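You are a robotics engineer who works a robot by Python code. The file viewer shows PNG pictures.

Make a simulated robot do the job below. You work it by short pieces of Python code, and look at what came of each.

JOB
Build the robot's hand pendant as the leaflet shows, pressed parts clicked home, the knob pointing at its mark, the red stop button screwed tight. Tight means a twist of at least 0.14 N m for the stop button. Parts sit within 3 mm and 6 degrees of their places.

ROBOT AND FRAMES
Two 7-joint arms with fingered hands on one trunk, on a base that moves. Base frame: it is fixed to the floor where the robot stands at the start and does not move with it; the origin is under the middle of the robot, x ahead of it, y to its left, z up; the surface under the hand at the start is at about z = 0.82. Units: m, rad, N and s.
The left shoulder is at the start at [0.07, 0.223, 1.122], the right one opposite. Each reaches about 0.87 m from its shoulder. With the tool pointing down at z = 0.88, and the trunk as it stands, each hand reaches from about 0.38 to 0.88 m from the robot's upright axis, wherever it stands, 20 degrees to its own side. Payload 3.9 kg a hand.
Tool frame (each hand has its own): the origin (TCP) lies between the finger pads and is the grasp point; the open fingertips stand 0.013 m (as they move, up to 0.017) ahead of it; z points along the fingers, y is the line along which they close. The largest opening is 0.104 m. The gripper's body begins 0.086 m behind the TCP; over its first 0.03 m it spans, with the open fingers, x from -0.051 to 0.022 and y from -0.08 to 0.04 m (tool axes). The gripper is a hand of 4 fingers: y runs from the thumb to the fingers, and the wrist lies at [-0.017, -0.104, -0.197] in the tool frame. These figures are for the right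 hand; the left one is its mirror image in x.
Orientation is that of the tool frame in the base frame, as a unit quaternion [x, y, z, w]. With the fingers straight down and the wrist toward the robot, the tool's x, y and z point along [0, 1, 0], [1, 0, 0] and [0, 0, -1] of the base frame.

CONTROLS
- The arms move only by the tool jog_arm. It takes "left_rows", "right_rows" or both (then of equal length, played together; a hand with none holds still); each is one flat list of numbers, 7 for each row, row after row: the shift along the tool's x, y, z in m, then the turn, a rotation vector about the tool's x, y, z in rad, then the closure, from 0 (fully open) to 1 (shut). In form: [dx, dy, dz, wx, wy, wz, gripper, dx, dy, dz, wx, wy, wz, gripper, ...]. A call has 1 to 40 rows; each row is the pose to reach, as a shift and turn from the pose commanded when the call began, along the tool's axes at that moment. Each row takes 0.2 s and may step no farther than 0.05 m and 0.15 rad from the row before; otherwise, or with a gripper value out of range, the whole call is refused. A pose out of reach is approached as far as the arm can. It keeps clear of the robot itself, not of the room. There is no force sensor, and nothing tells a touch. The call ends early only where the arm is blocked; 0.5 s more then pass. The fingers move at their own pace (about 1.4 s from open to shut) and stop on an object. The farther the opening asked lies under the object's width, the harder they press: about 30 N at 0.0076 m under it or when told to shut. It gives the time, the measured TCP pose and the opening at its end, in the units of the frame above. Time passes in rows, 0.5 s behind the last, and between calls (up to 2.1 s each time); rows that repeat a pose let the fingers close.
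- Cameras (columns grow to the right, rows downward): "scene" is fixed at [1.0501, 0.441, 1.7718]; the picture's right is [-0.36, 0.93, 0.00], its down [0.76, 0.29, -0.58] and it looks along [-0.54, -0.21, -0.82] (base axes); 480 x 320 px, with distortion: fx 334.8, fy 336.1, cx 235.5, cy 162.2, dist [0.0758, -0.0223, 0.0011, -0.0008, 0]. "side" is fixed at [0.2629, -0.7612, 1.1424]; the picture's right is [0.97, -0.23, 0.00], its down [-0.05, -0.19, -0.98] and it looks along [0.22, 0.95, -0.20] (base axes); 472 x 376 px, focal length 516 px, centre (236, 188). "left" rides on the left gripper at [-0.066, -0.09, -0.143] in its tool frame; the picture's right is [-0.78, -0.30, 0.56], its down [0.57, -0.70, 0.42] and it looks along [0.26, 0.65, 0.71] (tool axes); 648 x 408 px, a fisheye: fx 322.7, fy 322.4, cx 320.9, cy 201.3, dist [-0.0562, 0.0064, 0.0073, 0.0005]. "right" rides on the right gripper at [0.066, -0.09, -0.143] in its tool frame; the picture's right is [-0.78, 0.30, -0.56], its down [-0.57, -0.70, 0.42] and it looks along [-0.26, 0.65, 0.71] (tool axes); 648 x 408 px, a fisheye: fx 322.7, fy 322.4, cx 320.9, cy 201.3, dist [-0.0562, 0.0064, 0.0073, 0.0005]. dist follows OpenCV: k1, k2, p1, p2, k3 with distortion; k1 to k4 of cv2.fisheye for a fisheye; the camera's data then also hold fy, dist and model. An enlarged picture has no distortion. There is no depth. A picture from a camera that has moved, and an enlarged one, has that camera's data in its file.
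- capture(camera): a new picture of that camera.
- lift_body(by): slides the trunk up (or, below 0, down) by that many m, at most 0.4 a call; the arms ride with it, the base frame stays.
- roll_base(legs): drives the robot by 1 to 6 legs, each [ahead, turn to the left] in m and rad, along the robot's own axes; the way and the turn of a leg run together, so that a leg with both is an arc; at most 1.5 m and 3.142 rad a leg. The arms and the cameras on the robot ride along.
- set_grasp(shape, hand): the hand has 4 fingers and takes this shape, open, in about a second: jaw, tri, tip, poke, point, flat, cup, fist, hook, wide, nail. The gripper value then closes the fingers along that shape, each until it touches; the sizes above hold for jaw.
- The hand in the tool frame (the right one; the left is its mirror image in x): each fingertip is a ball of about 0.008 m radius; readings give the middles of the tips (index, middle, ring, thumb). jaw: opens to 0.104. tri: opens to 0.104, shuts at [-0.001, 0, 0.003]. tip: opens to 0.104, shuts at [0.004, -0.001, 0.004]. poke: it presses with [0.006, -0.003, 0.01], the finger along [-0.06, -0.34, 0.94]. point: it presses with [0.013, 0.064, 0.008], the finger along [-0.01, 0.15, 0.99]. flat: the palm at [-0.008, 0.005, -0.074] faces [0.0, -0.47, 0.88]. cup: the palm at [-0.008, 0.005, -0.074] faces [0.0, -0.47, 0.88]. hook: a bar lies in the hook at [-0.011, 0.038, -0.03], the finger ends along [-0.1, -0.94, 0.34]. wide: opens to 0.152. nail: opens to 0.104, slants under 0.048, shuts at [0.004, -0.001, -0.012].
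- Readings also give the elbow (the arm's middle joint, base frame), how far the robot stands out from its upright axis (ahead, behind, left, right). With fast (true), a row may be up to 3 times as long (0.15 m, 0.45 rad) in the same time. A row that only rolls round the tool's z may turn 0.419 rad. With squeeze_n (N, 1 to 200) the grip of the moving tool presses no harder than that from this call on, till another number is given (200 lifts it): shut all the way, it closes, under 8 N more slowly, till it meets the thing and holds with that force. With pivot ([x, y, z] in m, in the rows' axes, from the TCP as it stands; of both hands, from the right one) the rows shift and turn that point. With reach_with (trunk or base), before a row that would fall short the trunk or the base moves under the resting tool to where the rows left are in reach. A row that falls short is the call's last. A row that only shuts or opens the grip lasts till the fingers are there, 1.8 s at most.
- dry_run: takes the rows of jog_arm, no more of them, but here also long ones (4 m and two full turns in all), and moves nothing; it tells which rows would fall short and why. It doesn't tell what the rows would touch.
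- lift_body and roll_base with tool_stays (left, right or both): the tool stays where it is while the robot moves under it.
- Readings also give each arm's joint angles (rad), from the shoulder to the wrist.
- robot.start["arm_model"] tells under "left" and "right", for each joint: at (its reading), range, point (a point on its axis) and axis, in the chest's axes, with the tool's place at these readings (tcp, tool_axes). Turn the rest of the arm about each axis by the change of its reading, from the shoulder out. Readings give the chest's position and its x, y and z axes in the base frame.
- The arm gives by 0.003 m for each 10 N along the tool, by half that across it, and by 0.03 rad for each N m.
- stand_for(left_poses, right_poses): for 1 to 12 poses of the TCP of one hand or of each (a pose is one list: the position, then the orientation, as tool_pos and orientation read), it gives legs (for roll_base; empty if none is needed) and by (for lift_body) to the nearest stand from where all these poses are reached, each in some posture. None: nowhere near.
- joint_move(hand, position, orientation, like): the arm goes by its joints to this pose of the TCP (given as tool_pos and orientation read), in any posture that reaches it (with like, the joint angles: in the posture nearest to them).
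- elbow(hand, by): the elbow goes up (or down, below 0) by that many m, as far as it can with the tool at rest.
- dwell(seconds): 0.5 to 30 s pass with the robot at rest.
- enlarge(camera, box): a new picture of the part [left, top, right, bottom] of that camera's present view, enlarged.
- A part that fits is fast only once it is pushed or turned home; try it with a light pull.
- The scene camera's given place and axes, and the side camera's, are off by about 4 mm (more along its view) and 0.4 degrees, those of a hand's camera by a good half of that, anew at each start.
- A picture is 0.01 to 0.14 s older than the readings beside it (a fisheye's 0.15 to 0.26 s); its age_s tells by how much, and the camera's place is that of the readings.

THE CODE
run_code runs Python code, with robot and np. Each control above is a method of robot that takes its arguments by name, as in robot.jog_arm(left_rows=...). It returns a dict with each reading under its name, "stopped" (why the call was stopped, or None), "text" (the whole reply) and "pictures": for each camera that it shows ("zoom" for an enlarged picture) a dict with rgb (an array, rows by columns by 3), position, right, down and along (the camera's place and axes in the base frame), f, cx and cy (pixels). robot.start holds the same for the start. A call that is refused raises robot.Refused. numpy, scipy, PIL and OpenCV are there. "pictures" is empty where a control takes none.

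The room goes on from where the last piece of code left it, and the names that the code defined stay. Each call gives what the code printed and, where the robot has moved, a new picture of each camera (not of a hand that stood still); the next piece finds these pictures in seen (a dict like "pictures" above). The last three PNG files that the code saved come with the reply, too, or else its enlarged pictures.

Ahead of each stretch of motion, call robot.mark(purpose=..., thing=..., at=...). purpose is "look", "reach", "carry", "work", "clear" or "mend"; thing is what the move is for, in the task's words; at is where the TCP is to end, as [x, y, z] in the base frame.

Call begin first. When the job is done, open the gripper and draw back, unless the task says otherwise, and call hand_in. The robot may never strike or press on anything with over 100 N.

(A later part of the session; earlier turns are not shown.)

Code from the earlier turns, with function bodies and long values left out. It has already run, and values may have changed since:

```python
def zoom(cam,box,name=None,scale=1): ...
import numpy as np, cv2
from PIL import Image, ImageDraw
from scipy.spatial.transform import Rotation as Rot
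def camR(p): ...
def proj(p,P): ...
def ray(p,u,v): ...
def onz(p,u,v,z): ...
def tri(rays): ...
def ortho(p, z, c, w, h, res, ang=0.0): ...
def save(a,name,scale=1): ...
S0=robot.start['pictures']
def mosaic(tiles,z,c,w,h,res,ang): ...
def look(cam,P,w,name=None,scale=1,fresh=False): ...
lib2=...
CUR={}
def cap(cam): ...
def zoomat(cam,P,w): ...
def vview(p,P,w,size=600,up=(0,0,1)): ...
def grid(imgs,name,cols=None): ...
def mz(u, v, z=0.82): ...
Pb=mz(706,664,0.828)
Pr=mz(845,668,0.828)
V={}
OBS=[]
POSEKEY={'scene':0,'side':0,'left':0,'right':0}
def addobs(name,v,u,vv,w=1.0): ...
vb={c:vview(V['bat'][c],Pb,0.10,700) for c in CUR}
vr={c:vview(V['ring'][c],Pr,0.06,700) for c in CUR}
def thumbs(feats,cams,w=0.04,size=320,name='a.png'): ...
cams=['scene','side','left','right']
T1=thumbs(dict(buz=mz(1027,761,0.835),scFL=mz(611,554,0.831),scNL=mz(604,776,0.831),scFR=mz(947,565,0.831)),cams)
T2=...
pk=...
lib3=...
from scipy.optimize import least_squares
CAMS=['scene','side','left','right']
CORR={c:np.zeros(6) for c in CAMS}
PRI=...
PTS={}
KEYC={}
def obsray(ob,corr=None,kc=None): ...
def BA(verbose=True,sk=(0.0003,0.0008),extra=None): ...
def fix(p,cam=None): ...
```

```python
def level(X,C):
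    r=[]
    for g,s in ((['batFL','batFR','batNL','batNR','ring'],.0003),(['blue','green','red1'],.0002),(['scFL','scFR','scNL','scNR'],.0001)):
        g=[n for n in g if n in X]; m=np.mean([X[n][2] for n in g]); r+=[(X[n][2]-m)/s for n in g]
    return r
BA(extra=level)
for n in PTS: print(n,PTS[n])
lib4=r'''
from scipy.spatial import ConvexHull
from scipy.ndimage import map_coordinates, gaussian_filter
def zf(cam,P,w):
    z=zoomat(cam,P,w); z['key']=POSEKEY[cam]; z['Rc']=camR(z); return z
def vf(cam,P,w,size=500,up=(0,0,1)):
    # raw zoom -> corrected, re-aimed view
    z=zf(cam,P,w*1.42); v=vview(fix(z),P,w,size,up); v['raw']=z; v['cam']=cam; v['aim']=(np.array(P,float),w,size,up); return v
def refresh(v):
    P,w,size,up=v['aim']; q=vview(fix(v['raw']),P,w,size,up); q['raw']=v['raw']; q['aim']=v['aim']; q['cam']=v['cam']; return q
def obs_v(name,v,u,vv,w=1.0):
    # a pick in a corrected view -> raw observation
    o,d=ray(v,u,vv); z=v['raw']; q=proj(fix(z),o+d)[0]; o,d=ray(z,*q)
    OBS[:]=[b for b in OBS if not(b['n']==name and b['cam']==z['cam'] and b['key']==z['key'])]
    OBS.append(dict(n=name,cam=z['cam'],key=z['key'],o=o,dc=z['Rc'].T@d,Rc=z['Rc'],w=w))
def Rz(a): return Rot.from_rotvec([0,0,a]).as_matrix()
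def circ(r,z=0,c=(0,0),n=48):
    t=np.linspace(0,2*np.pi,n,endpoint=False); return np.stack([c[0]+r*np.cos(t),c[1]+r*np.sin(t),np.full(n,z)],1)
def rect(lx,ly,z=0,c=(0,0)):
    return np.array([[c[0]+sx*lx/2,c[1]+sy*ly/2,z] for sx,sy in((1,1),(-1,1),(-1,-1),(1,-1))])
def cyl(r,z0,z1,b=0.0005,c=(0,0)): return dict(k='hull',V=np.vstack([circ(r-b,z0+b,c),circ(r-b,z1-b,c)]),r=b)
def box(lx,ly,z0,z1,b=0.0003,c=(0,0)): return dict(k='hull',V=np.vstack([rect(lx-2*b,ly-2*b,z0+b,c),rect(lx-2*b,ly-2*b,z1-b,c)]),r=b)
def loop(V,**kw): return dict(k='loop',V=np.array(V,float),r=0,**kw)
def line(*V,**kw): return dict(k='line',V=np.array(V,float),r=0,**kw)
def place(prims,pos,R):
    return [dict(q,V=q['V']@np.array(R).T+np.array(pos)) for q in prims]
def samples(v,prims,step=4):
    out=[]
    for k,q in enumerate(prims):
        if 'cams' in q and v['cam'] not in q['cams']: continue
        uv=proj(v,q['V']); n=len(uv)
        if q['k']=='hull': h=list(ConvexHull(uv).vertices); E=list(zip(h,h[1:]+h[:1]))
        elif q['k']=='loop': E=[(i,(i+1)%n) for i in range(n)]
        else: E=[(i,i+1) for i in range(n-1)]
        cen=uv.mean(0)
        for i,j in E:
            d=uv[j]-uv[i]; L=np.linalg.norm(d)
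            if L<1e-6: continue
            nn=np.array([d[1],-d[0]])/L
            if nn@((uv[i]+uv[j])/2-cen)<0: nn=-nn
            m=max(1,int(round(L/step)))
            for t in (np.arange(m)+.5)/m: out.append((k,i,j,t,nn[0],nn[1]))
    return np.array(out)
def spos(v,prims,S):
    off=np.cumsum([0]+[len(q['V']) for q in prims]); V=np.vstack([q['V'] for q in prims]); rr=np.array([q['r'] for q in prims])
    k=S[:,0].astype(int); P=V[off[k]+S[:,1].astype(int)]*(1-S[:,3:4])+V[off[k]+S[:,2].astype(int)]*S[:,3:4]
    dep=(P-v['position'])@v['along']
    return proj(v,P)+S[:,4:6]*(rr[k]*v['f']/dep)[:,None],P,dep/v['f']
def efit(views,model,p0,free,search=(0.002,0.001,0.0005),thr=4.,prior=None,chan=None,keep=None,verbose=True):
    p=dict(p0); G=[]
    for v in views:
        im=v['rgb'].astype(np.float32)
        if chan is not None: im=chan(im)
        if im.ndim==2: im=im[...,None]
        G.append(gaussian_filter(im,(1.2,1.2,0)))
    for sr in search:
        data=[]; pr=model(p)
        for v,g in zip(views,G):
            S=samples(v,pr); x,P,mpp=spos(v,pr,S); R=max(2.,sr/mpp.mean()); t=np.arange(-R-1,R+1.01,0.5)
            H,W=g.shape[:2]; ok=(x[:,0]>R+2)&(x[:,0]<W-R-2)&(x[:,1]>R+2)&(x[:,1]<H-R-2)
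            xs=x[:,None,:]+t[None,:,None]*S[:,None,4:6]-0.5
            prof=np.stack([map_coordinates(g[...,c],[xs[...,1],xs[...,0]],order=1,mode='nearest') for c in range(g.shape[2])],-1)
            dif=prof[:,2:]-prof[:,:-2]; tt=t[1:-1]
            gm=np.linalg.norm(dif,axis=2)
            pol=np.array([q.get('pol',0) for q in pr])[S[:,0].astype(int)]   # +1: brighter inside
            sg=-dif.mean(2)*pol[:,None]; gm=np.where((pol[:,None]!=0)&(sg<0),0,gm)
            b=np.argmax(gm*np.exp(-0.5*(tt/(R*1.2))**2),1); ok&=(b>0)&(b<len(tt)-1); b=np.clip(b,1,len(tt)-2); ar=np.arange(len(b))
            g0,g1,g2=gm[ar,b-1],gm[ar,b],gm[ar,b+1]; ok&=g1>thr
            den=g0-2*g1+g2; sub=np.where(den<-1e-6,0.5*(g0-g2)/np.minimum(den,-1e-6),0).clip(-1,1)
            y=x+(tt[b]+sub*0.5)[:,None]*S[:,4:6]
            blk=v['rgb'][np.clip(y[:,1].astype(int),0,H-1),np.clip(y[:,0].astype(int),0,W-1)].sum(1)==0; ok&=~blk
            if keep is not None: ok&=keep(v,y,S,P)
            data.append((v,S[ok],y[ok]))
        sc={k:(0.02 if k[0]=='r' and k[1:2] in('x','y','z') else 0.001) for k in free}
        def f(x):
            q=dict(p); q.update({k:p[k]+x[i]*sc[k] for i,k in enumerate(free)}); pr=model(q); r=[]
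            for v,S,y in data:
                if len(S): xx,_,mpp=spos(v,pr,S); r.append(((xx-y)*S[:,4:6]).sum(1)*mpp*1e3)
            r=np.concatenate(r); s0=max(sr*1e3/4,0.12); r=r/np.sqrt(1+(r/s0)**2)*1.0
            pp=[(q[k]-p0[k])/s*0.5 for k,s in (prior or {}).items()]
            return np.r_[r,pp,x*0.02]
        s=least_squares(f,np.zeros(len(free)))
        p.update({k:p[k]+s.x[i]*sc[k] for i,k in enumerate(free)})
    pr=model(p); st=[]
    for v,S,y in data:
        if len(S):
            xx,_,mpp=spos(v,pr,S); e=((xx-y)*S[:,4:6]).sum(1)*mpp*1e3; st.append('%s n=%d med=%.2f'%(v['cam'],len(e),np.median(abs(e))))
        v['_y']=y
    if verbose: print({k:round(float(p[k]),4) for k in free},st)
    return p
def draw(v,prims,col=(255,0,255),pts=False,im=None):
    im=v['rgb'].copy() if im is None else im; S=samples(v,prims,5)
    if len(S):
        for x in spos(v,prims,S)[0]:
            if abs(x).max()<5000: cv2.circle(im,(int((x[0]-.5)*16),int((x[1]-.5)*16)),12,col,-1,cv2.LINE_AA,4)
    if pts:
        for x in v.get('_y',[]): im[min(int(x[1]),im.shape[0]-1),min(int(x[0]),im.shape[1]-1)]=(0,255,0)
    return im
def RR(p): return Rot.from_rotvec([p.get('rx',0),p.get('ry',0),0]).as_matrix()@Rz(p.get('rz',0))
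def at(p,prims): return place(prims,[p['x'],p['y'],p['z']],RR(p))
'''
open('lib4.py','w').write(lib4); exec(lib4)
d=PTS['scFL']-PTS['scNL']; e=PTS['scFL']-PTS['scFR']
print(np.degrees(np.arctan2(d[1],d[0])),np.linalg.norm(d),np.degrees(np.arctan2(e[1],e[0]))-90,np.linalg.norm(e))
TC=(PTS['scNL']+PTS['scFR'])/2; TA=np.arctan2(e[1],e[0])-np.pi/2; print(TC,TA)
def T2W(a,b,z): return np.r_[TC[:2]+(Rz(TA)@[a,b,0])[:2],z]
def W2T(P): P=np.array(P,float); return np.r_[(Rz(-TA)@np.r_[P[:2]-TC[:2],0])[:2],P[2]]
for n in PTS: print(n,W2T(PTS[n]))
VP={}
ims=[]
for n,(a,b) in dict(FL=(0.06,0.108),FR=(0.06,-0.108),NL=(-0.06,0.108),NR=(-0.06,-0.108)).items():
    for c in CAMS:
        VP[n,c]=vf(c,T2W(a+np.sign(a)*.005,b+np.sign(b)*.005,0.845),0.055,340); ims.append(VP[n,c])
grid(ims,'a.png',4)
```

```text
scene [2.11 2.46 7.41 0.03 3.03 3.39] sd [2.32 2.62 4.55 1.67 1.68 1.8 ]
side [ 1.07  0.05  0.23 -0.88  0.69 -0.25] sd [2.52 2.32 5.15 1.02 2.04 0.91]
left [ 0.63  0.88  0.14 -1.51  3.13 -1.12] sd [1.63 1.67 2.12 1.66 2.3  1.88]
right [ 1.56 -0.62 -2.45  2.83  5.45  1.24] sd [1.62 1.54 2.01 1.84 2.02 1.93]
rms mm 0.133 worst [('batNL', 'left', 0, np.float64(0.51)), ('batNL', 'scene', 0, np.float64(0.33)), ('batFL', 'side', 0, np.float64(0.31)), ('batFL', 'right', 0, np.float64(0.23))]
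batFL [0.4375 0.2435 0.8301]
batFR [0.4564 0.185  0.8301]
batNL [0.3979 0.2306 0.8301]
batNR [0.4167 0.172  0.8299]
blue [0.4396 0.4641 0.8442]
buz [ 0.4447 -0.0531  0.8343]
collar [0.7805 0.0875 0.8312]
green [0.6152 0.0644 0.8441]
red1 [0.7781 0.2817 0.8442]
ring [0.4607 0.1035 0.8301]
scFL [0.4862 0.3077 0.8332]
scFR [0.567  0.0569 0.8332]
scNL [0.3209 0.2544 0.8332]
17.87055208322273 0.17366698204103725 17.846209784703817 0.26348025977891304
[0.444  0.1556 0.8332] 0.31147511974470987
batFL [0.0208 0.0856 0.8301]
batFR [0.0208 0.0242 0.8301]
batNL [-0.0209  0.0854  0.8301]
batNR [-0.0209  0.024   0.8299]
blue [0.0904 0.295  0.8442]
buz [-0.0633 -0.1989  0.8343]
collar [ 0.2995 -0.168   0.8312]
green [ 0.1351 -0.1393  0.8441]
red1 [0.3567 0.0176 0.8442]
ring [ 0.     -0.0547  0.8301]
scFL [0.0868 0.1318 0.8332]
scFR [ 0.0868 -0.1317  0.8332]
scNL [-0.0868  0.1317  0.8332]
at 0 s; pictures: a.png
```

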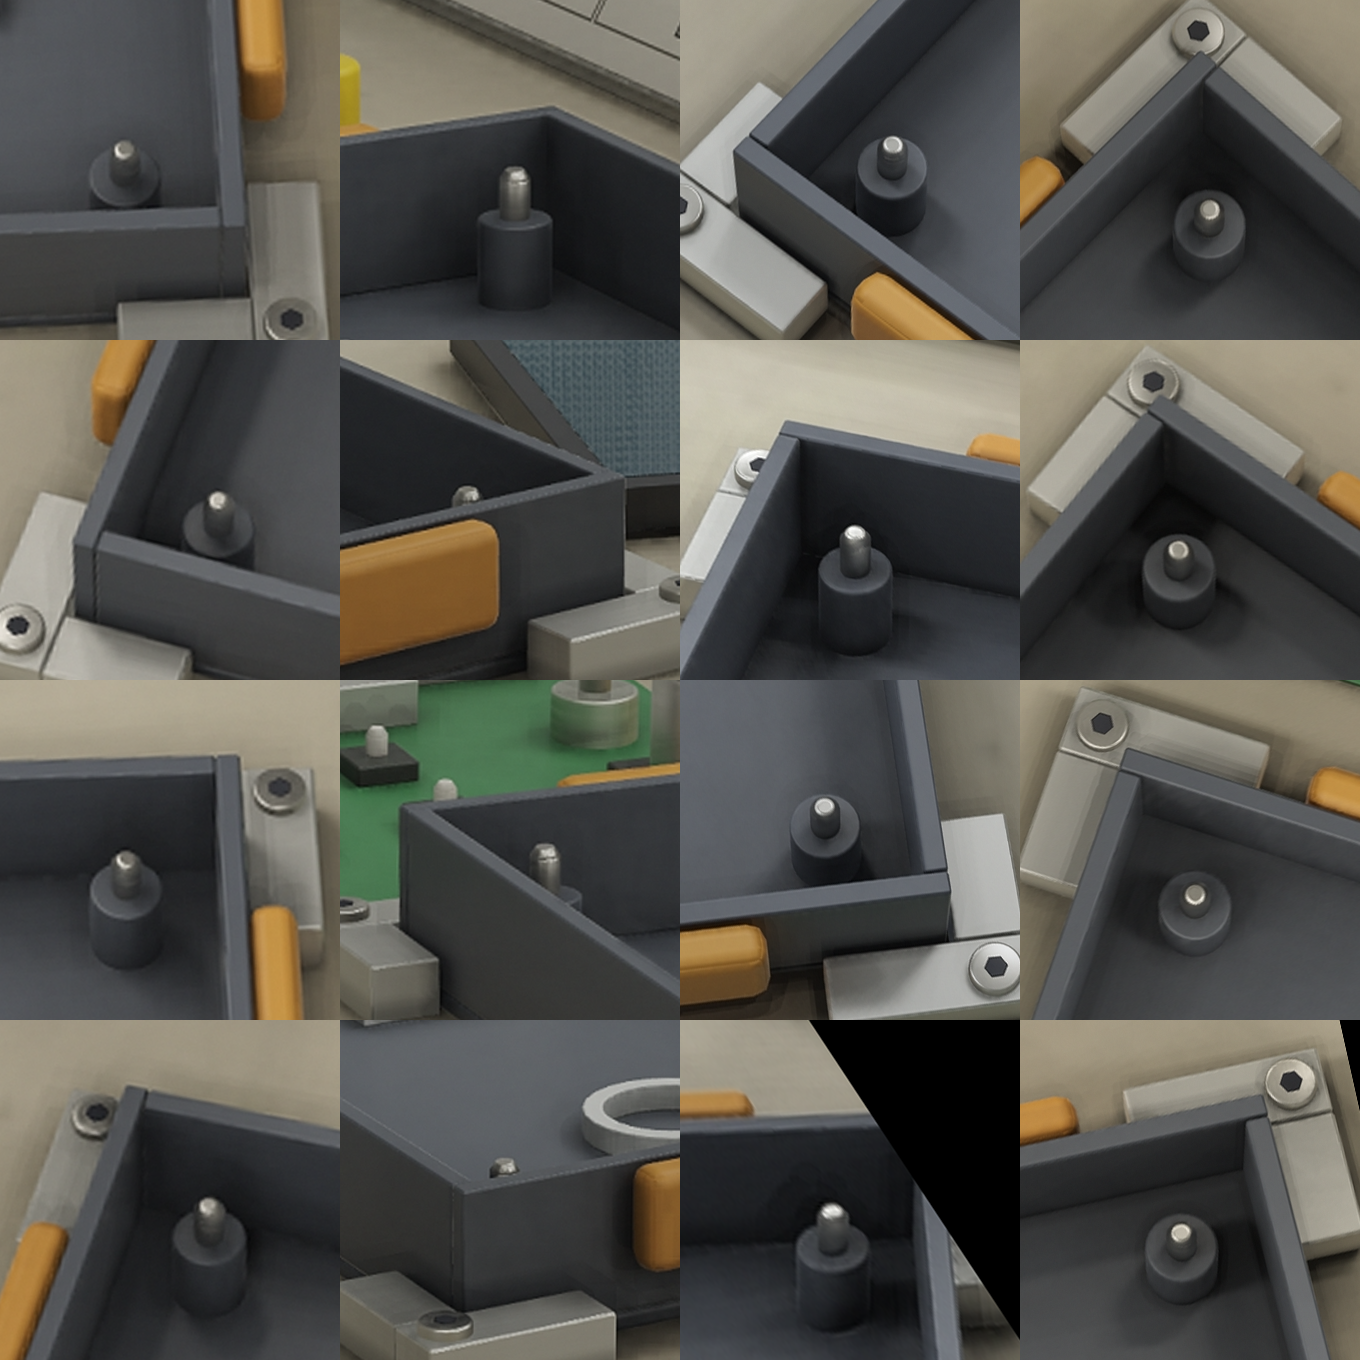

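```python
pk=dict(FL=dict(scene=(123,148),side=(175,170),left=(212,144),right=(190,209)),FR=dict(scene=(217,158),side=(127,149),left=(175,192),right=(158,210)),
NL=dict(scene=(125,178),side=(205,166),left=(144,126),right=(175,214)),NR=dict(scene=(207,185),side=(165,141),left=(153,190),right=(161,213)))
for n,d in pk.items():
    for c,uv in d.items(): obs_v('pin'+n,VP[n,c],*uv)
pk=dict(FL=dict(scene=(245,227),side=(212,106),left=(54,150),right=(183,54)),FR=dict(scene=(76,203),side=(284,136),left=(104,81),right=(135,55)),
NL=dict(scene=(238,76),side=(60,125),left=(269,192),right=(106,68)),NR=dict(scene=(127,66),side=(126,171),right=(243,75)))
for n,d in pk.items():
    for c,uv in d.items(): obs_v('rim'+n,VP[n,c],*uv,w=0.6)
for c,n,uv in (('scene','NR',(97,93)),('side','NR',(106,302)),('right','NR',(271,62))): obs_v('scNR',VP[n,c],*uv)
BA(extra=level)
for n in PTS:
    if n[:3] in('pin','rim','scN'): print(n,W2T(PTS[n]))
def tp(vs,uvs): 
    X,e=tri([ray(v,*uv) for v,uv in zip(vs,uvs)]); return X,np.round(np.array(e)*1e3,2)
VB={}; ims=[]
for n,(u,v,z) in dict(FL=(295,641,.834),FR=(567,638,.824),NR=(563,795,.824),NL=(292,800,.834)).items():
    for c in ('scene','side','left'):
        VB[n,c]=vf(c,mz(u,v,z),0.04,300); ims.append(VB[n,c])
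grid(ims,'a.png',3)
VG={c:vf(c,mz(447,722,.836),0.075,560) for c in('scene','side','left')}
grid(list(VG.values()),'b.png',3)
```

```text
scene [2.22 2.99 8.11 0.59 3.09 3.49] sd [2.25 2.49 4.52 1.43 1.59 1.76]
side [ 0.79 -0.93  1.06 -1.81  0.86  0.11] sd [2.49 2.26 5.13 0.84 2.01 0.87]
left [ 0.96  0.97  0.08 -1.37  2.48 -0.93] sd [1.6  1.65 2.09 1.62 1.89 1.78]
right [ 1.64 -0.76 -2.3   2.4   4.85  1.21] sd [1.61 1.52 2.   1.73 1.87 1.89]
rms mm 0.356 worst [('rimNL', 'left', 0, np.float64(2.76)), ('rimFL', 'side', 0, np.float64(0.54)), ('batNL', 'left', 0, np.float64(0.52)), ('rimNL', 'scene', 0, np.float64(0.51))]
scNL [-0.0868  0.1318  0.8333]
pinFL [0.0618 0.1058 0.8472]
pinFR [ 0.0617 -0.1055  0.8474]
pinNL [-0.0618  0.1059  0.8474]
pinNR [-0.0619 -0.1055  0.8474]
rimFL [0.0795 0.1244 0.8508]
rimFR [ 0.0798 -0.1236  0.8511]
rimNL [-0.0795  0.1243  0.8514]
rimNR [-0.0794 -0.124   0.8513]
scNR [-0.0869 -0.1314  0.8333]
Traceback (most recent call last):
  File "code11", line 19, in <module>
    VB[n,c]=vf(c,mz(u,v,z),0.04,300); ims.append(VB[n,c])
            ~~^^^^^^^^^^^^^^^^^^^^^^
Refused: 445 is not a number from 0 to 408
at 0 s; pictures: 104_zoom.png, 105_zoom.png, 106_zoom.png
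```

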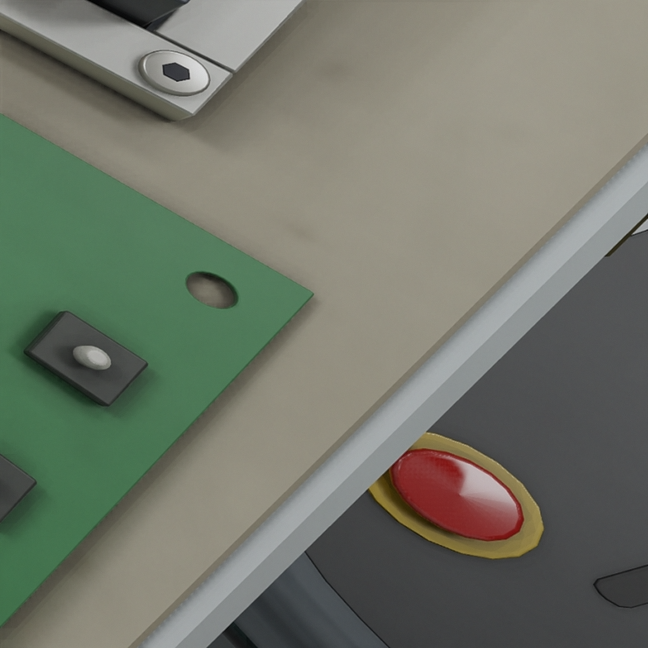

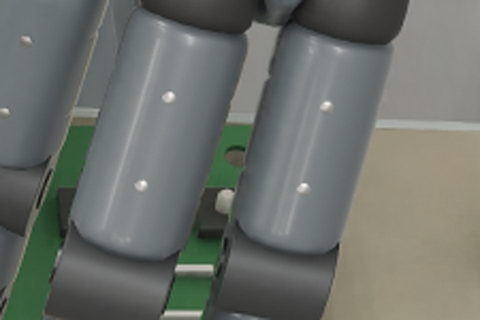

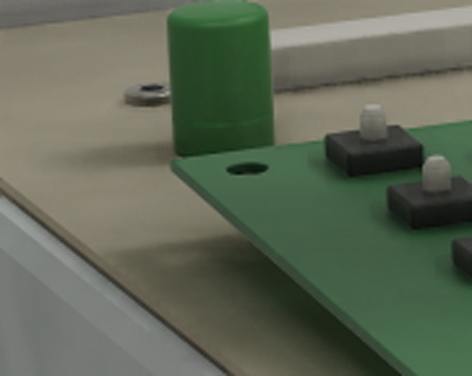

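```python
OBS[:]=[o for o in OBS if not(o['n']=='rimNL' and o['cam']=='left')]
def vfs(cam,P,w,size=500,up=(0,0,1)):
    try: return vf(cam,P,w,size,up)
    except robot.Refused: return dict(rgb=np.zeros((size,size,3),np.uint8),cam=cam,bad=True)
VB={}; ims=[]
for c in ('scene','side','left'):
    for n,(u,v,z) in dict(FL=(295,641,.834),FR=(567,638,.824),NR=(563,795,.824),NL=(292,790,.834)).items():
        VB[n,c]=vfs(c,mz(u,v,z),0.04,300); ims.append(VB[n,c])
grid(ims,'a.png',4)
VG={c:vf(c,mz(447,722,.836),0.075,500) for c in('scene','side','left')}
grid(list(VG.values()),'b.png',3)
```

```text
at 0 s; pictures: a.png, b.png
```

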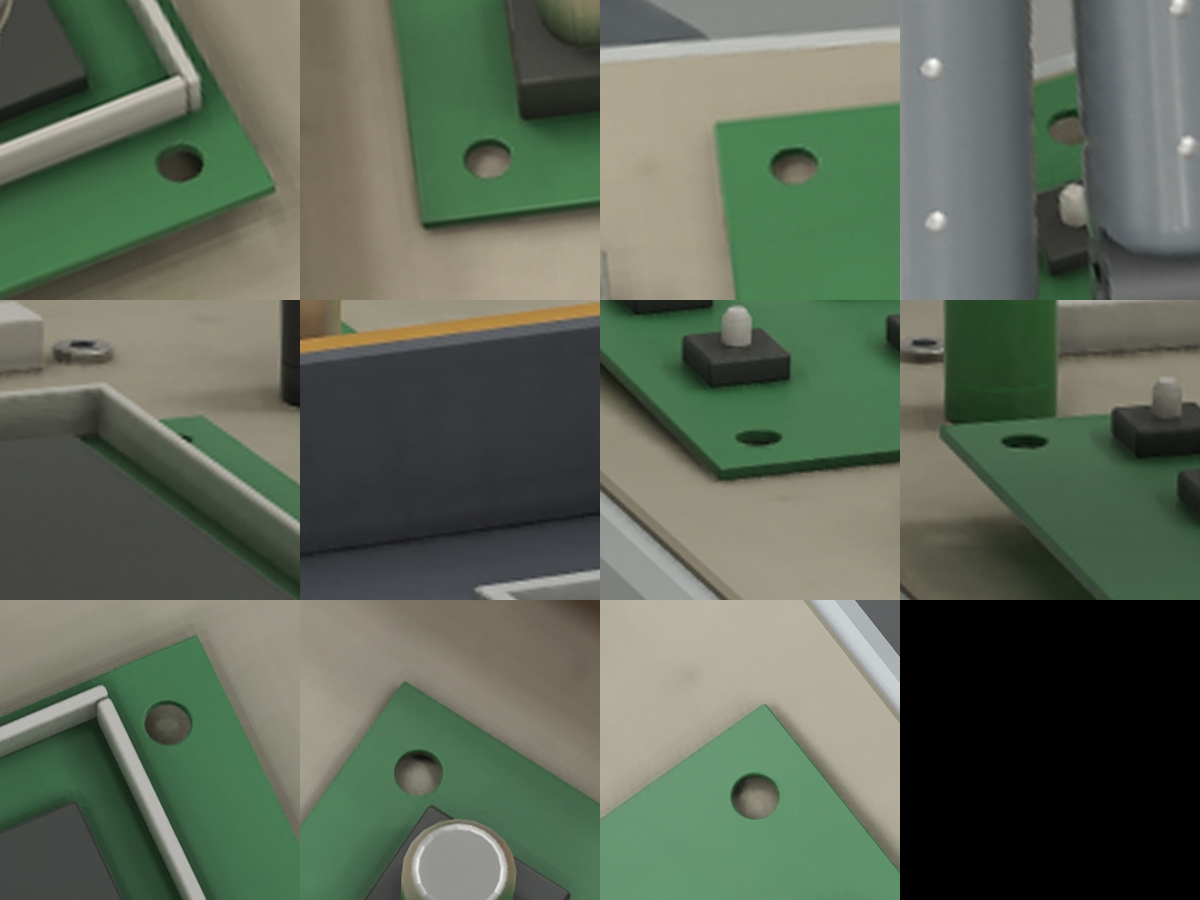

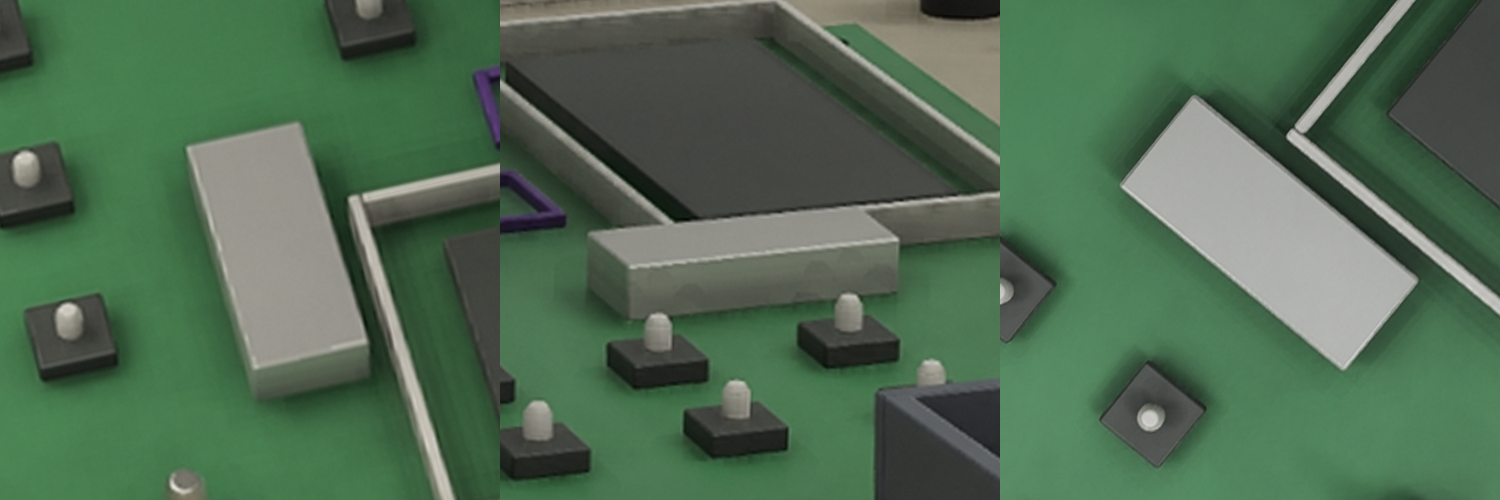

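```python
pk=dict(FL=dict(scene=(180,163),left=(168,123)),FR=dict(scene=(187,159),left=(118,173)),NR=dict(scene=(194,165),side=(159,137),left=(155,196)),NL=dict(scene=(169,127),side=(124,142)))
for n,d in pk.items():
    for c,uv in d.items(): obs_v('pcbh'+n,VB[n,c],*uv)
pk=dict(FL=dict(scene=(274,186),side=(203,116),left=(197,35)),FR=dict(scene=(123,224),left=(105,82)),NR=dict(scene=(116,123),side=(123,171),left=(165,104)))
for n,d in pk.items():
    for c,uv in d.items(): obs_v('pcbc'+n,VB[n,c],*uv,w=.7)
pk=dict(NR=dict(scene=(187,148),side=(130,267),left=(121,186)),NL=dict(scene=(300,122),side=(87,232),left=(196,95)),FL=dict(scene=(368,342),side=(363,206),left=(418,280)),FR=dict(scene=(253,369),side=(399,238),left=(343,369)))
for n,d in pk.items():
    for c,uv in d.items(): obs_v('blk'+n,VG[c],*uv,w=.7)
BA(extra=level)
def kabsch(A,B):
    A=np.array(A);B=np.array(B);a=A.mean(0);b=B.mean(0);U,_,Vt=np.linalg.svd((B-b).T@(A-a));R=U@np.diag([1,1,np.linalg.det(U@Vt)])@Vt;return R,b-R@a
H4=np.array([[.062,.106,0],[.062,-.106,0],[-.062,-.106,0],[-.062,.106,0]])
Rp,tp_=kabsch(H4,[PTS['pcbh'+n] for n in('FL','FR','NR','NL')])
print('pcb',tp_,W2T(tp_),Rot.from_matrix(Rp).as_euler('ZYX',degrees=True))
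for n in PTS:
    if n[:3] in('pcb','blk'): print(n,Rp.T@(PTS[n]-tp_),PTS[n])
def planeview(p,R,t,z,c,w,h,res):
    W=int(round(w/res)); H=int(round(h/res))
    uu,vv=np.meshgrid((np.arange(W)+.5-W/2)*res,(H/2-np.arange(H)-.5)*res)
    P=np.stack([c[0]+vv,c[1]-uu,np.full(uu.shape,z)],-1).reshape(-1,3)@R.T+t
    q=proj(p,P).reshape(H,W,2).astype(np.float32)-0.5
    return cv2.remap(p['rgb'],q[...,0],q[...,1],cv2.INTER_CUBIC,borderValue=(0,0,0))
def ticks(im,c,res,step=0.01):
    im=im.copy(); H,W=im.shape[:2]
    for k in range(-40,41):
        u=int(round(W/2-(k*step-c[1])/res)); v=int(round(H/2-(k*step-c[0])/res))
        if 0<=u<W: cv2.line(im,(u,0),(u,8),(255,255,0),1); cv2.putText(im,str(int(round(k*step*1000))),(u-10,20),0,.35,(255,255,0),1)
        if 0<=v<H: cv2.line(im,(0,v),(8,v),(255,255,0),1); cv2.putText(im,str(int(round(k*step*1000))),(10,v+4),0,.35,(255,255,0),1)
    return im
zl=fix(zf('left',tp_,0.30))
save(ticks(planeview(zl,Rp,tp_,0.002,(0,0),0.25,0.16,0.0002),(0,0),0.0002),'a.png')
```

```text
scene [2.5  2.86 7.97 0.35 2.83 3.59] sd [2.18 2.43 4.51 1.31 1.48 1.72]
side [ 0.78 -0.82  0.68 -1.95  0.86  0.15] sd [2.48 2.23 5.13 0.82 2.   0.85]
left [ 0.97  0.89  0.08 -1.65  2.48 -0.57] sd [1.6  1.65 2.07 1.57 1.78 1.72]
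right [ 1.62 -0.76 -2.19  2.15  4.77  1.17] sd [1.6  1.52 1.99 1.71 1.86 1.88]
rms mm 0.178 worst [('blkFL', 'side', 0, np.float64(0.68)), ('rimFL', 'side', 0, np.float64(0.54)), ('batNL', 'left', 0, np.float64(0.54)), ('rimFL', 'right', 0, np.float64(0.48))]
pcb [0.3139 0.3979 0.8288] [-0.0495  0.2705  0.8288] [18.2803  0.0953  2.8534]
blkFL [ 0.0219 -0.0061  0.0091] [0.3368 0.3986 0.8375]
blkFR [ 0.0216 -0.0235  0.0089] [0.3419 0.382  0.8365]
blkNL [-0.0217 -0.0058  0.0088] [0.2952 0.3852 0.8373]
blkNR [-0.0216 -0.0235  0.0087] [0.3009 0.3684 0.8363]
pcbcFL [0.0708 0.1156 0.    ] [0.3449 0.5297 0.8344]
pcbcFR [ 0.0706 -0.1155 -0.0005] [0.4171 0.3105 0.8224]
pcbcNR [-0.0707 -0.1154 -0.0004] [0.2829 0.2664 0.8228]
pcbhFL [0.0619 0.1058 0.    ] [0.3396 0.5177 0.8339]
pcbhFR [ 0.0619 -0.1058 -0.    ] [0.4058 0.3171 0.8234]
pcbhNL [-0.062   0.1056 -0.    ] [0.222  0.4787 0.8341]
pcbhNR [-0.0619 -0.1056  0.    ] [0.2882 0.2783 0.8236]
at 0 s; pictures: a.png
```

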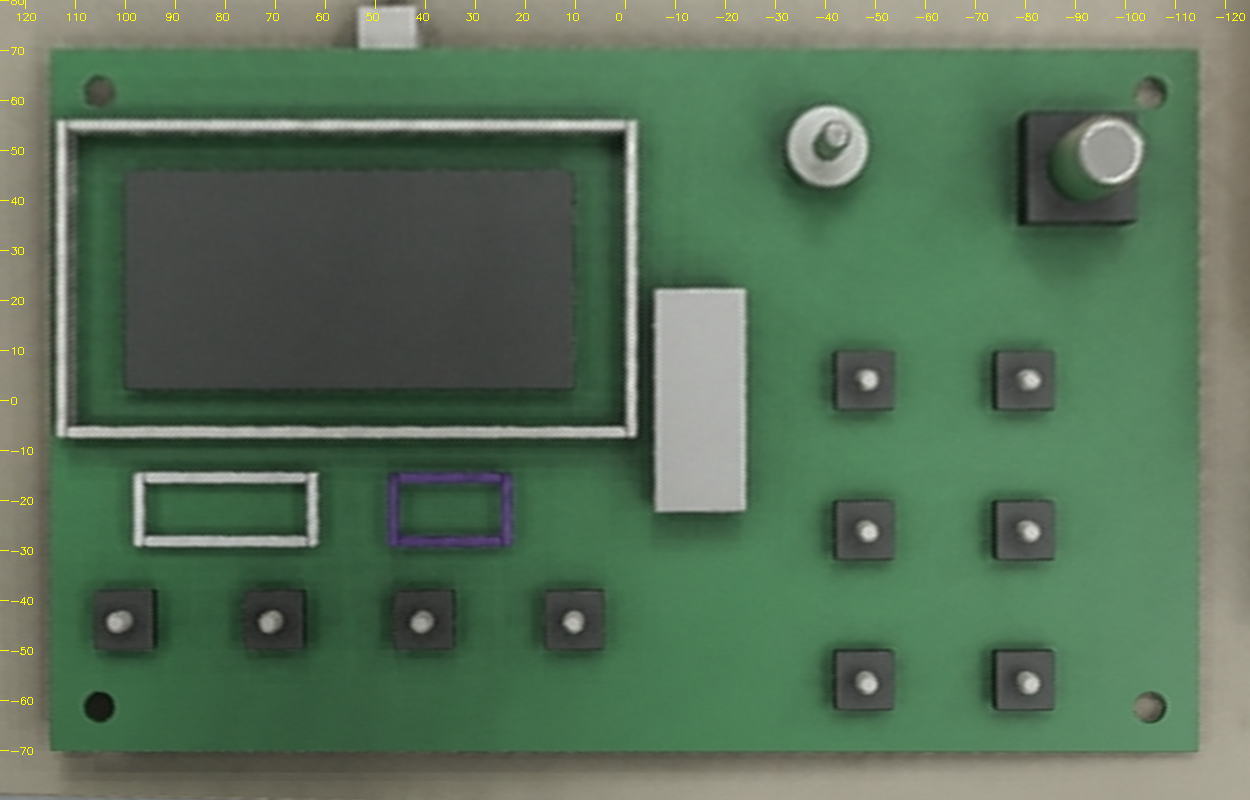

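```python
ZT=0.821
VV={}
def sheet(feats,cams,size,name):
    ims=[]
    for n,(P,w) in feats.items():
        for c in cams:
            VV[n,c]=v=vfs(c,P,w,size); im=v['rgb'].copy(); cv2.putText(im,n+' '+c,(4,14),0,0.45,(255,255,0),1); ims.append(im)
    grid(ims,name,len(cams))
sheet(dict(knob=(mz(909,320,.83),0.05),stop=(mz(890,236,.835),0.06),purple=(mz(1110,736,.826),0.04),disp=(mz(834,471,.825),0.14)),CAMS,330,'a.png')
sheet(dict(handle=(mz(1118,546,.83),0.10),batt=(mz(321,540,.826),0.085),white=(mz(526,177,.826),0.05)),CAMS,330,'b.png')
```

```text
at 0 s; pictures: a.png, b.png
```

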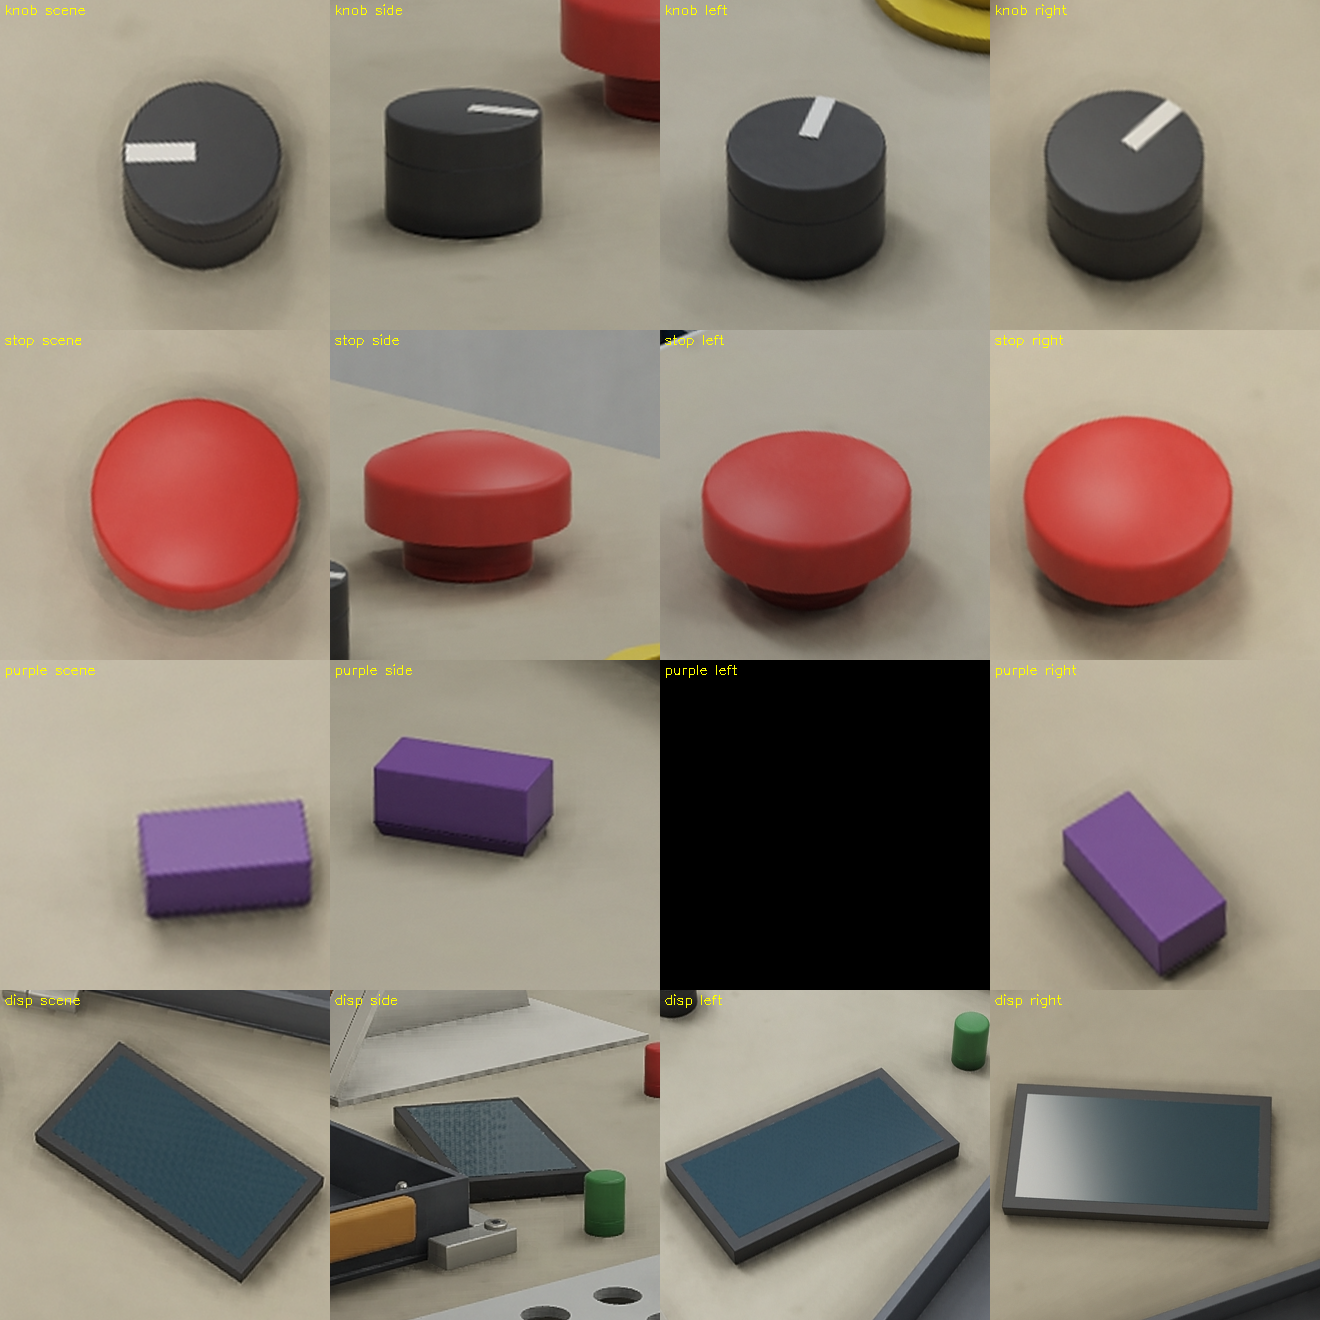

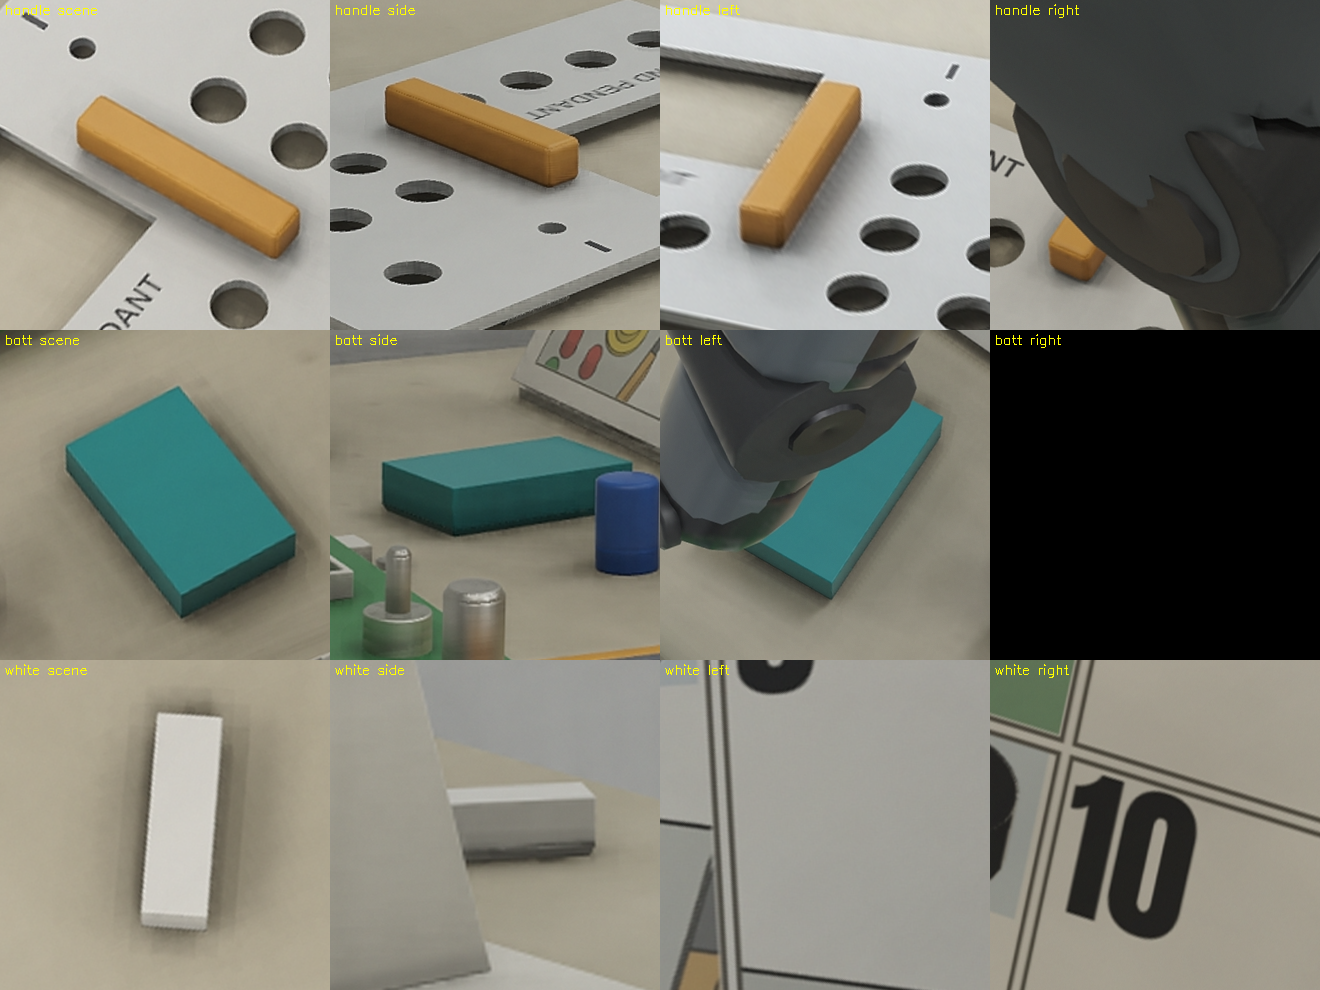

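```python
PART={}
def boxinit(v,uvs,z):
    P=np.array([onz(v,*uv,z) for uv in uvs]); c=P.mean(0); e1=(P[1]-P[0]+P[2]-P[3])/2; e2=(P[2]-P[1]+P[3]-P[0])/2
    if np.linalg.norm(e1)<np.linalg.norm(e2): e1,e2=e2,e1
    return dict(x=c[0],y=c[1],z=ZT,rz=np.arctan2(e1[1],e1[0]),lx=np.linalg.norm(e1),ly=np.linalg.norm(e2),h=z-ZT)
def mbox(p): return at(p,[box(p['lx'],p['ly'],p.get('ch',0.0015),p['h'],0.0002),loop(rect(p['lx']-.0002,p['ly']-.0002,p['h']))])
def mcyl(p): return at(p,[cyl(p['r'],0,p['h'],p.get('b',0.001))])
ims=[]
for n,uvs,h,cs in (('purple',[(138,155),(302,140),(311,200),(147,215)],.009,('scene','side','right')),('disp',[(119,52),(324,187),(241,283),(36,141)],.008,CAMS),
    ('batt',[(66,116),(178,56),(295,205),(181,265)],.012,('scene','side','left')),('white',[(158,53),(222,57),(206,256),(141,252)],.009,('scene','side'))):
    p=boxinit(VV[n,'scene'],uvs,ZT+h); vs=[VV[n,c] for c in cs]
    PART[n]=p=efit(vs,mbox,p,['x','y','rz','lx','ly','h'],search=(.002,.001,.0006)); ims+=[draw(v,mbox(p)) for v in vs[:2]]
X=onz(VV['knob','scene'],203,153,ZT+.018)
vs=[VV['knob',c] for c in CAMS]; PART['knob']=p=efit(vs,mcyl,dict(x=X[0],y=X[1],z=ZT,r=.012,h=.018,b=.0005),['x','y','z','r','h']); ims+=[draw(v,mcyl(p)) for v in vs[:2]]
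X=onz(VV['stop','scene'],195,163,ZT+.021)
mstop=lambda p: at(p,[cyl(p['r'],p['z0'],p['z1'],.001)])
vs=[VV['stop',c] for c in CAMS]; PART['stop']=p=efit(vs,mstop,dict(x=X[0],y=X[1],z=ZT,r=.019,z0=.01,z1=.021),['x','y','r','z0','z1']); ims+=[draw(v,mstop(p)) for v in vs[:2]]
grid(ims,'a.png',4)
```

```text
{'x': 0.4803, 'y': -0.1113, 'rz': 2.4654, 'lx': 0.0199, 'ly': 0.0099, 'h': 0.0095} ['scene n=237 med=0.26', 'side n=182 med=0.03', 'right n=238 med=0.03']
{'x': 0.6033, 'y': 0.1643, 'rz': 1.4834, 'lx': 0.1098, 'ly': 0.0578, 'h': 0.0098} ['scene n=377 med=0.08', 'side n=218 med=0.05', 'left n=358 med=0.06', 'right n=389 med=0.10']
{'x': 0.4171, 'y': 0.5259, 'rz': 0.4505, 'lx': 0.0549, 'ly': 0.035, 'h': 0.0128} ['scene n=329 med=0.05', 'side n=208 med=0.05', 'left n=187 med=0.10']
{'x': 0.7399, 'y': 0.4708, 'rz': -0.1596, 'lx': 0.0316, 'ly': 0.0101, 'h': 0.0092} ['scene n=268 med=0.05', 'side n=156 med=0.08']
{'x': 0.7359, 'y': 0.1492, 'z': 0.8207, 'r': 0.0119, 'h': 0.0172} ['scene n=117 med=0.17', 'side n=128 med=0.06', 'left n=136 med=0.02', 'right n=127 med=0.11']
{'x': 0.7946, 'y': 0.1874, 'r': 0.0188, 'z0': 0.0074, 'z1': 0.0189} ['scene n=154 med=0.05', 'side n=53 med=0.12', 'left n=146 med=0.07', 'right n=152 med=0.14']
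at 0 s; pictures: a.png
```

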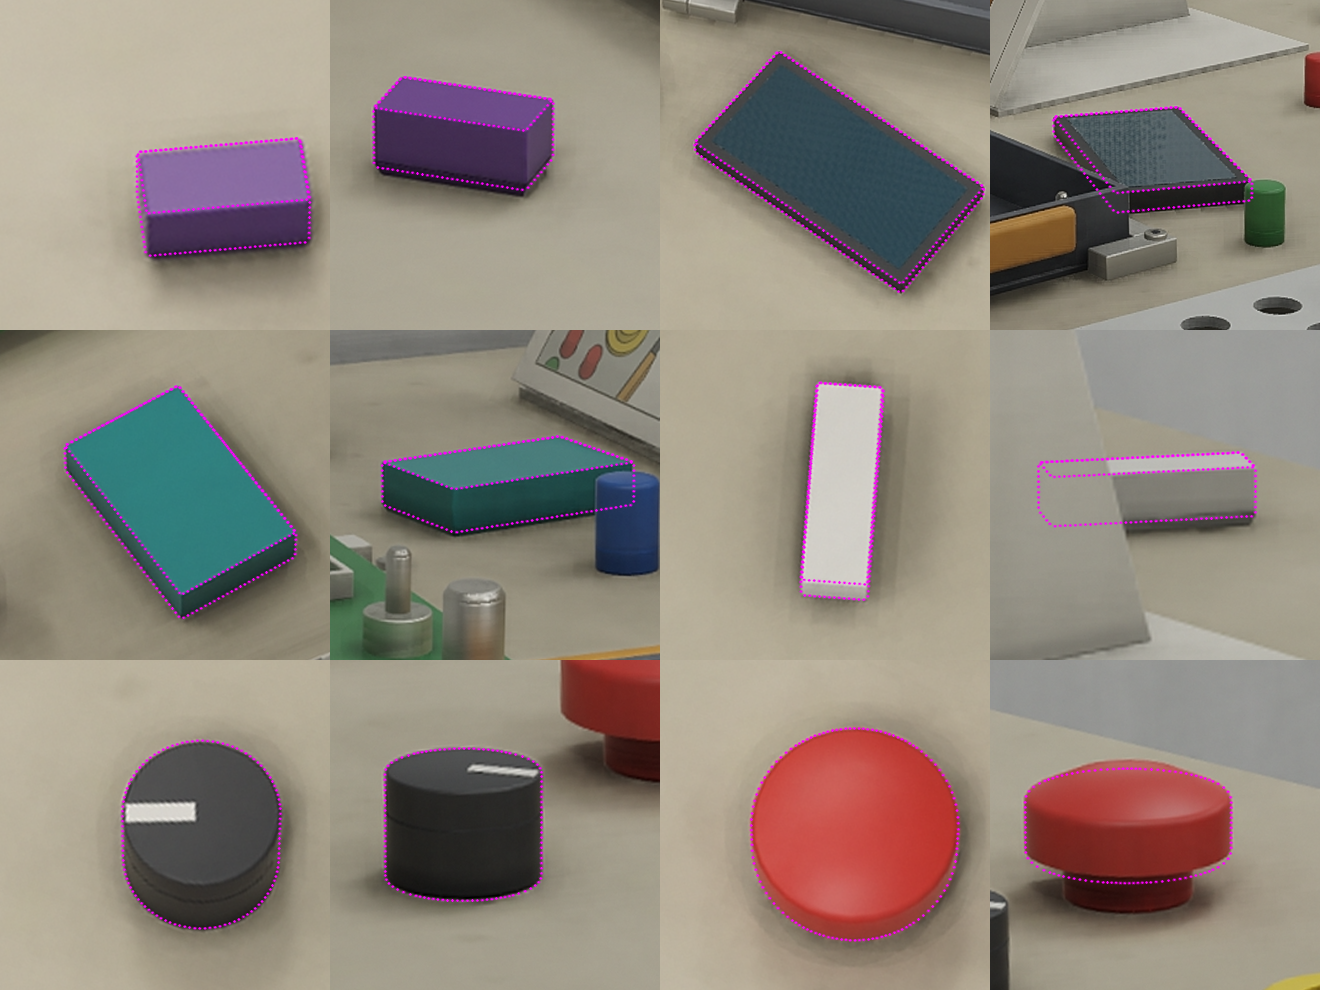

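```python
caps0=dict(yelF=(238,162),bluF=(343,175),blkF=(664,165),redF=(770,218),redN=(805,321),grnR=(962,511),yelN=(532,579),bluN=(401,550),blkN=(209,580),grnL=(204,786))
vis=dict(yelF=['scene'],bluF=['scene'],blkF=['scene','side'],redF=['scene','side','right'],redN=['scene','side','right','left'],grnR=CAMS,yelN=['scene','left','right'],bluN=['scene','side','left'],blkN=['scene','side','left'],grnL=['scene','side'])
ims=[]
for n,uv in caps0.items():
    P=mz(*uv,0.844); P=onz(fix(CUR['scene'],'scene'),*proj(CUR['scene'],P)[0],0.844)
    vs=[vf(c,P-[0,0,.011],0.045,260) for c in vis[n]]
    free=['x','y']+(['z','h','r'] if len(vs)>2 and 'side' in vis[n] else [])
    PART[n]=p=efit(vs,mcyl,dict(x=P[0],y=P[1],z=ZT,r=.008,h=.0232,b=.0012),free,search=(.003,.001,.0005)); ims.append(draw(vs[0],mcyl(p)))
P=PTS['buz']; vs=[vf(c,P-[0,0,.006],0.045,260) for c in('scene','side','right')]
PART['buz']=p=efit(vs,mcyl,dict(x=P[0],y=P[1],z=ZT,r=.012,h=.013,b=.001),['x','y','z','r','h']); ims.append(draw(vs[1],mcyl(p)))
P=PTS['collar']; vs=[vf(c,P-[0,0,.006],0.055,260) for c in CAMS]
mcol=lambda p: at(p,[cyl(p['R'],0,p['h0'],.0003),loop(circ(p['ri'],p['h'])),cyl(p['r'],p['h0'],p['h'],.0005)])
PART['collar']=p=efit(vs,mcol,dict(x=P[0],y=P[1],z=ZT,R=.022,h0=.003,r=.014,ri=.0075,h=.010),['x','y','z','R','h0','r','ri','h'],search=(.001,.0005)); ims.append(draw(vs[1],mcol(p)))
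grid(ims,'a.png',6)
# cover
zc=ZT+0.003
cs=[onz(fix(CUR['scene'],'scene'),*proj(CUR['scene'],mz(u,v,zc))[0],zc) for u,v in((1035,356),(1238,372),(1215,688),(1012,673))]
cs=np.array(cs); cc=cs.mean(0); ea=(cs[1]-cs[0]+cs[2]-cs[3])/2; eb=(cs[0]-cs[3]+cs[1]-cs[2])/2
print(cc,np.linalg.norm(ea),np.linalg.norm(eb),np.degrees(np.arctan2(ea[1],ea[0])))
HOLES=[(-.044,b) for b in(.1,.07,.04,.01)]+[(a,b) for a in(.004,-.026,-.056) for b in(-.048,-.08)]
def mcov(p):
    pr=[loop(rect(p['lx'],p['ly'],0)),loop(rect(p['wx'],p['wy'],0,(p['wa'],p['wb'])))]+[loop(circ(p['hr'],0,h,32)) for h in HOLES]+[loop(circ(p['kr'],0,(.05,-.04),24)),loop(circ(p['sr'],0,(.046,-.09),32))]
    pr+=[box(p['gx'],p['gy'],0,p['gh'],.0015,(p['ga'],p['gb']))]
    return at(p,pr)
p0=dict(x=cc[0],y=cc[1],z=zc,rz=np.arctan2(ea[1],ea[0]),lx=.160,ly=.250,wx=.06,wy=.112,wa=.024,wb=.056,hr=.0087,kr=.004,sr=.008,gx=.074,gy=.012,gh=.012,ga=-.0,gb=-.018)
vs=[vf('scene',cc+Rz(p0['rz'])@[0,b,0],0.2,700) for b in(-.06,.06)]+[vf('side',cc,0.2,700),vf('left',cc,0.25,700)]
p=efit(vs,mcov,p0,['x','y','z','rz'],search=(.003,.002,.001))
grid([draw(v,mcov(p)) for v in vs],'b.png')
```

```text
{'x': 0.6794, 'y': 0.6847} ['scene n=74 med=0.04']
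{'x': 0.6975, 'y': 0.6042} ['scene n=69 med=0.04']
{'x': 0.7891, 'y': 0.3722} ['scene n=63 med=0.06', 'side n=105 med=0.19']
{'x': 0.7779, 'y': 0.2818, 'z': 0.8205, 'h': 0.0232, 'r': 0.0079} ['scene n=68 med=0.17', 'side n=106 med=0.03', 'right n=87 med=0.09']
{'x': 0.713, 'y': 0.2298, 'z': 0.8196, 'h': 0.024, 'r': 0.0079} ['scene n=71 med=0.05', 'side n=103 med=0.08', 'right n=84 med=0.05', 'left n=96 med=0.04']
{'x': 0.615, 'y': 0.0646, 'z': 0.8205, 'h': 0.0233, 'r': 0.0079} ['scene n=80 med=0.10', 'side n=106 med=0.03', 'left n=94 med=0.03', 'right n=76 med=0.11']
{'x': 0.4521, 'y': 0.3603} ['scene n=80 med=0.20', 'left n=70 med=0.18', 'right n=74 med=0.18']
{'x': 0.4396, 'y': 0.4642, 'z': 0.8205, 'h': 0.0233, 'r': 0.0079} ['scene n=82 med=0.06', 'side n=106 med=0.05', 'left n=72 med=0.07']
{'x': 0.368, 'y': 0.5961, 'z': 0.8205, 'h': 0.0231, 'r': 0.0079} ['scene n=84 med=0.06', 'side n=106 med=0.05', 'left n=80 med=0.13']
{'x': 0.2167, 'y': 0.5456} ['scene n=88 med=0.16', 'side n=94 med=0.28']
{'x': 0.4445, 'y': -0.053, 'z': 0.8217, 'r': 0.0119, 'h': 0.0124} ['scene n=116 med=0.11', 'side n=98 med=0.03', 'right n=110 med=0.04']
{'x': 0.7802, 'y': 0.0877, 'z': 0.8208, 'R': 0.022, 'h0': 0.0029, 'r': 0.014, 'ri': 0.0074, 'h': 0.0102} ['scene n=279 med=0.20', 'side n=209 med=0.09', 'left n=241 med=0.06', 'right n=282 med=0.16']
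[ 0.642  -0.0665  0.824 ] 0.1607989711525452 0.25070717067938436 -74.62123892457565
{'x': 0.6421, 'y': -0.0665, 'z': 0.8253, 'rz': -1.3009} ['scene n=883 med=0.19', 'scene n=946 med=0.27', 'side n=275 med=0.70', 'left n=429 med=0.21']
at 0 s; pictures: a.png, b.png
```

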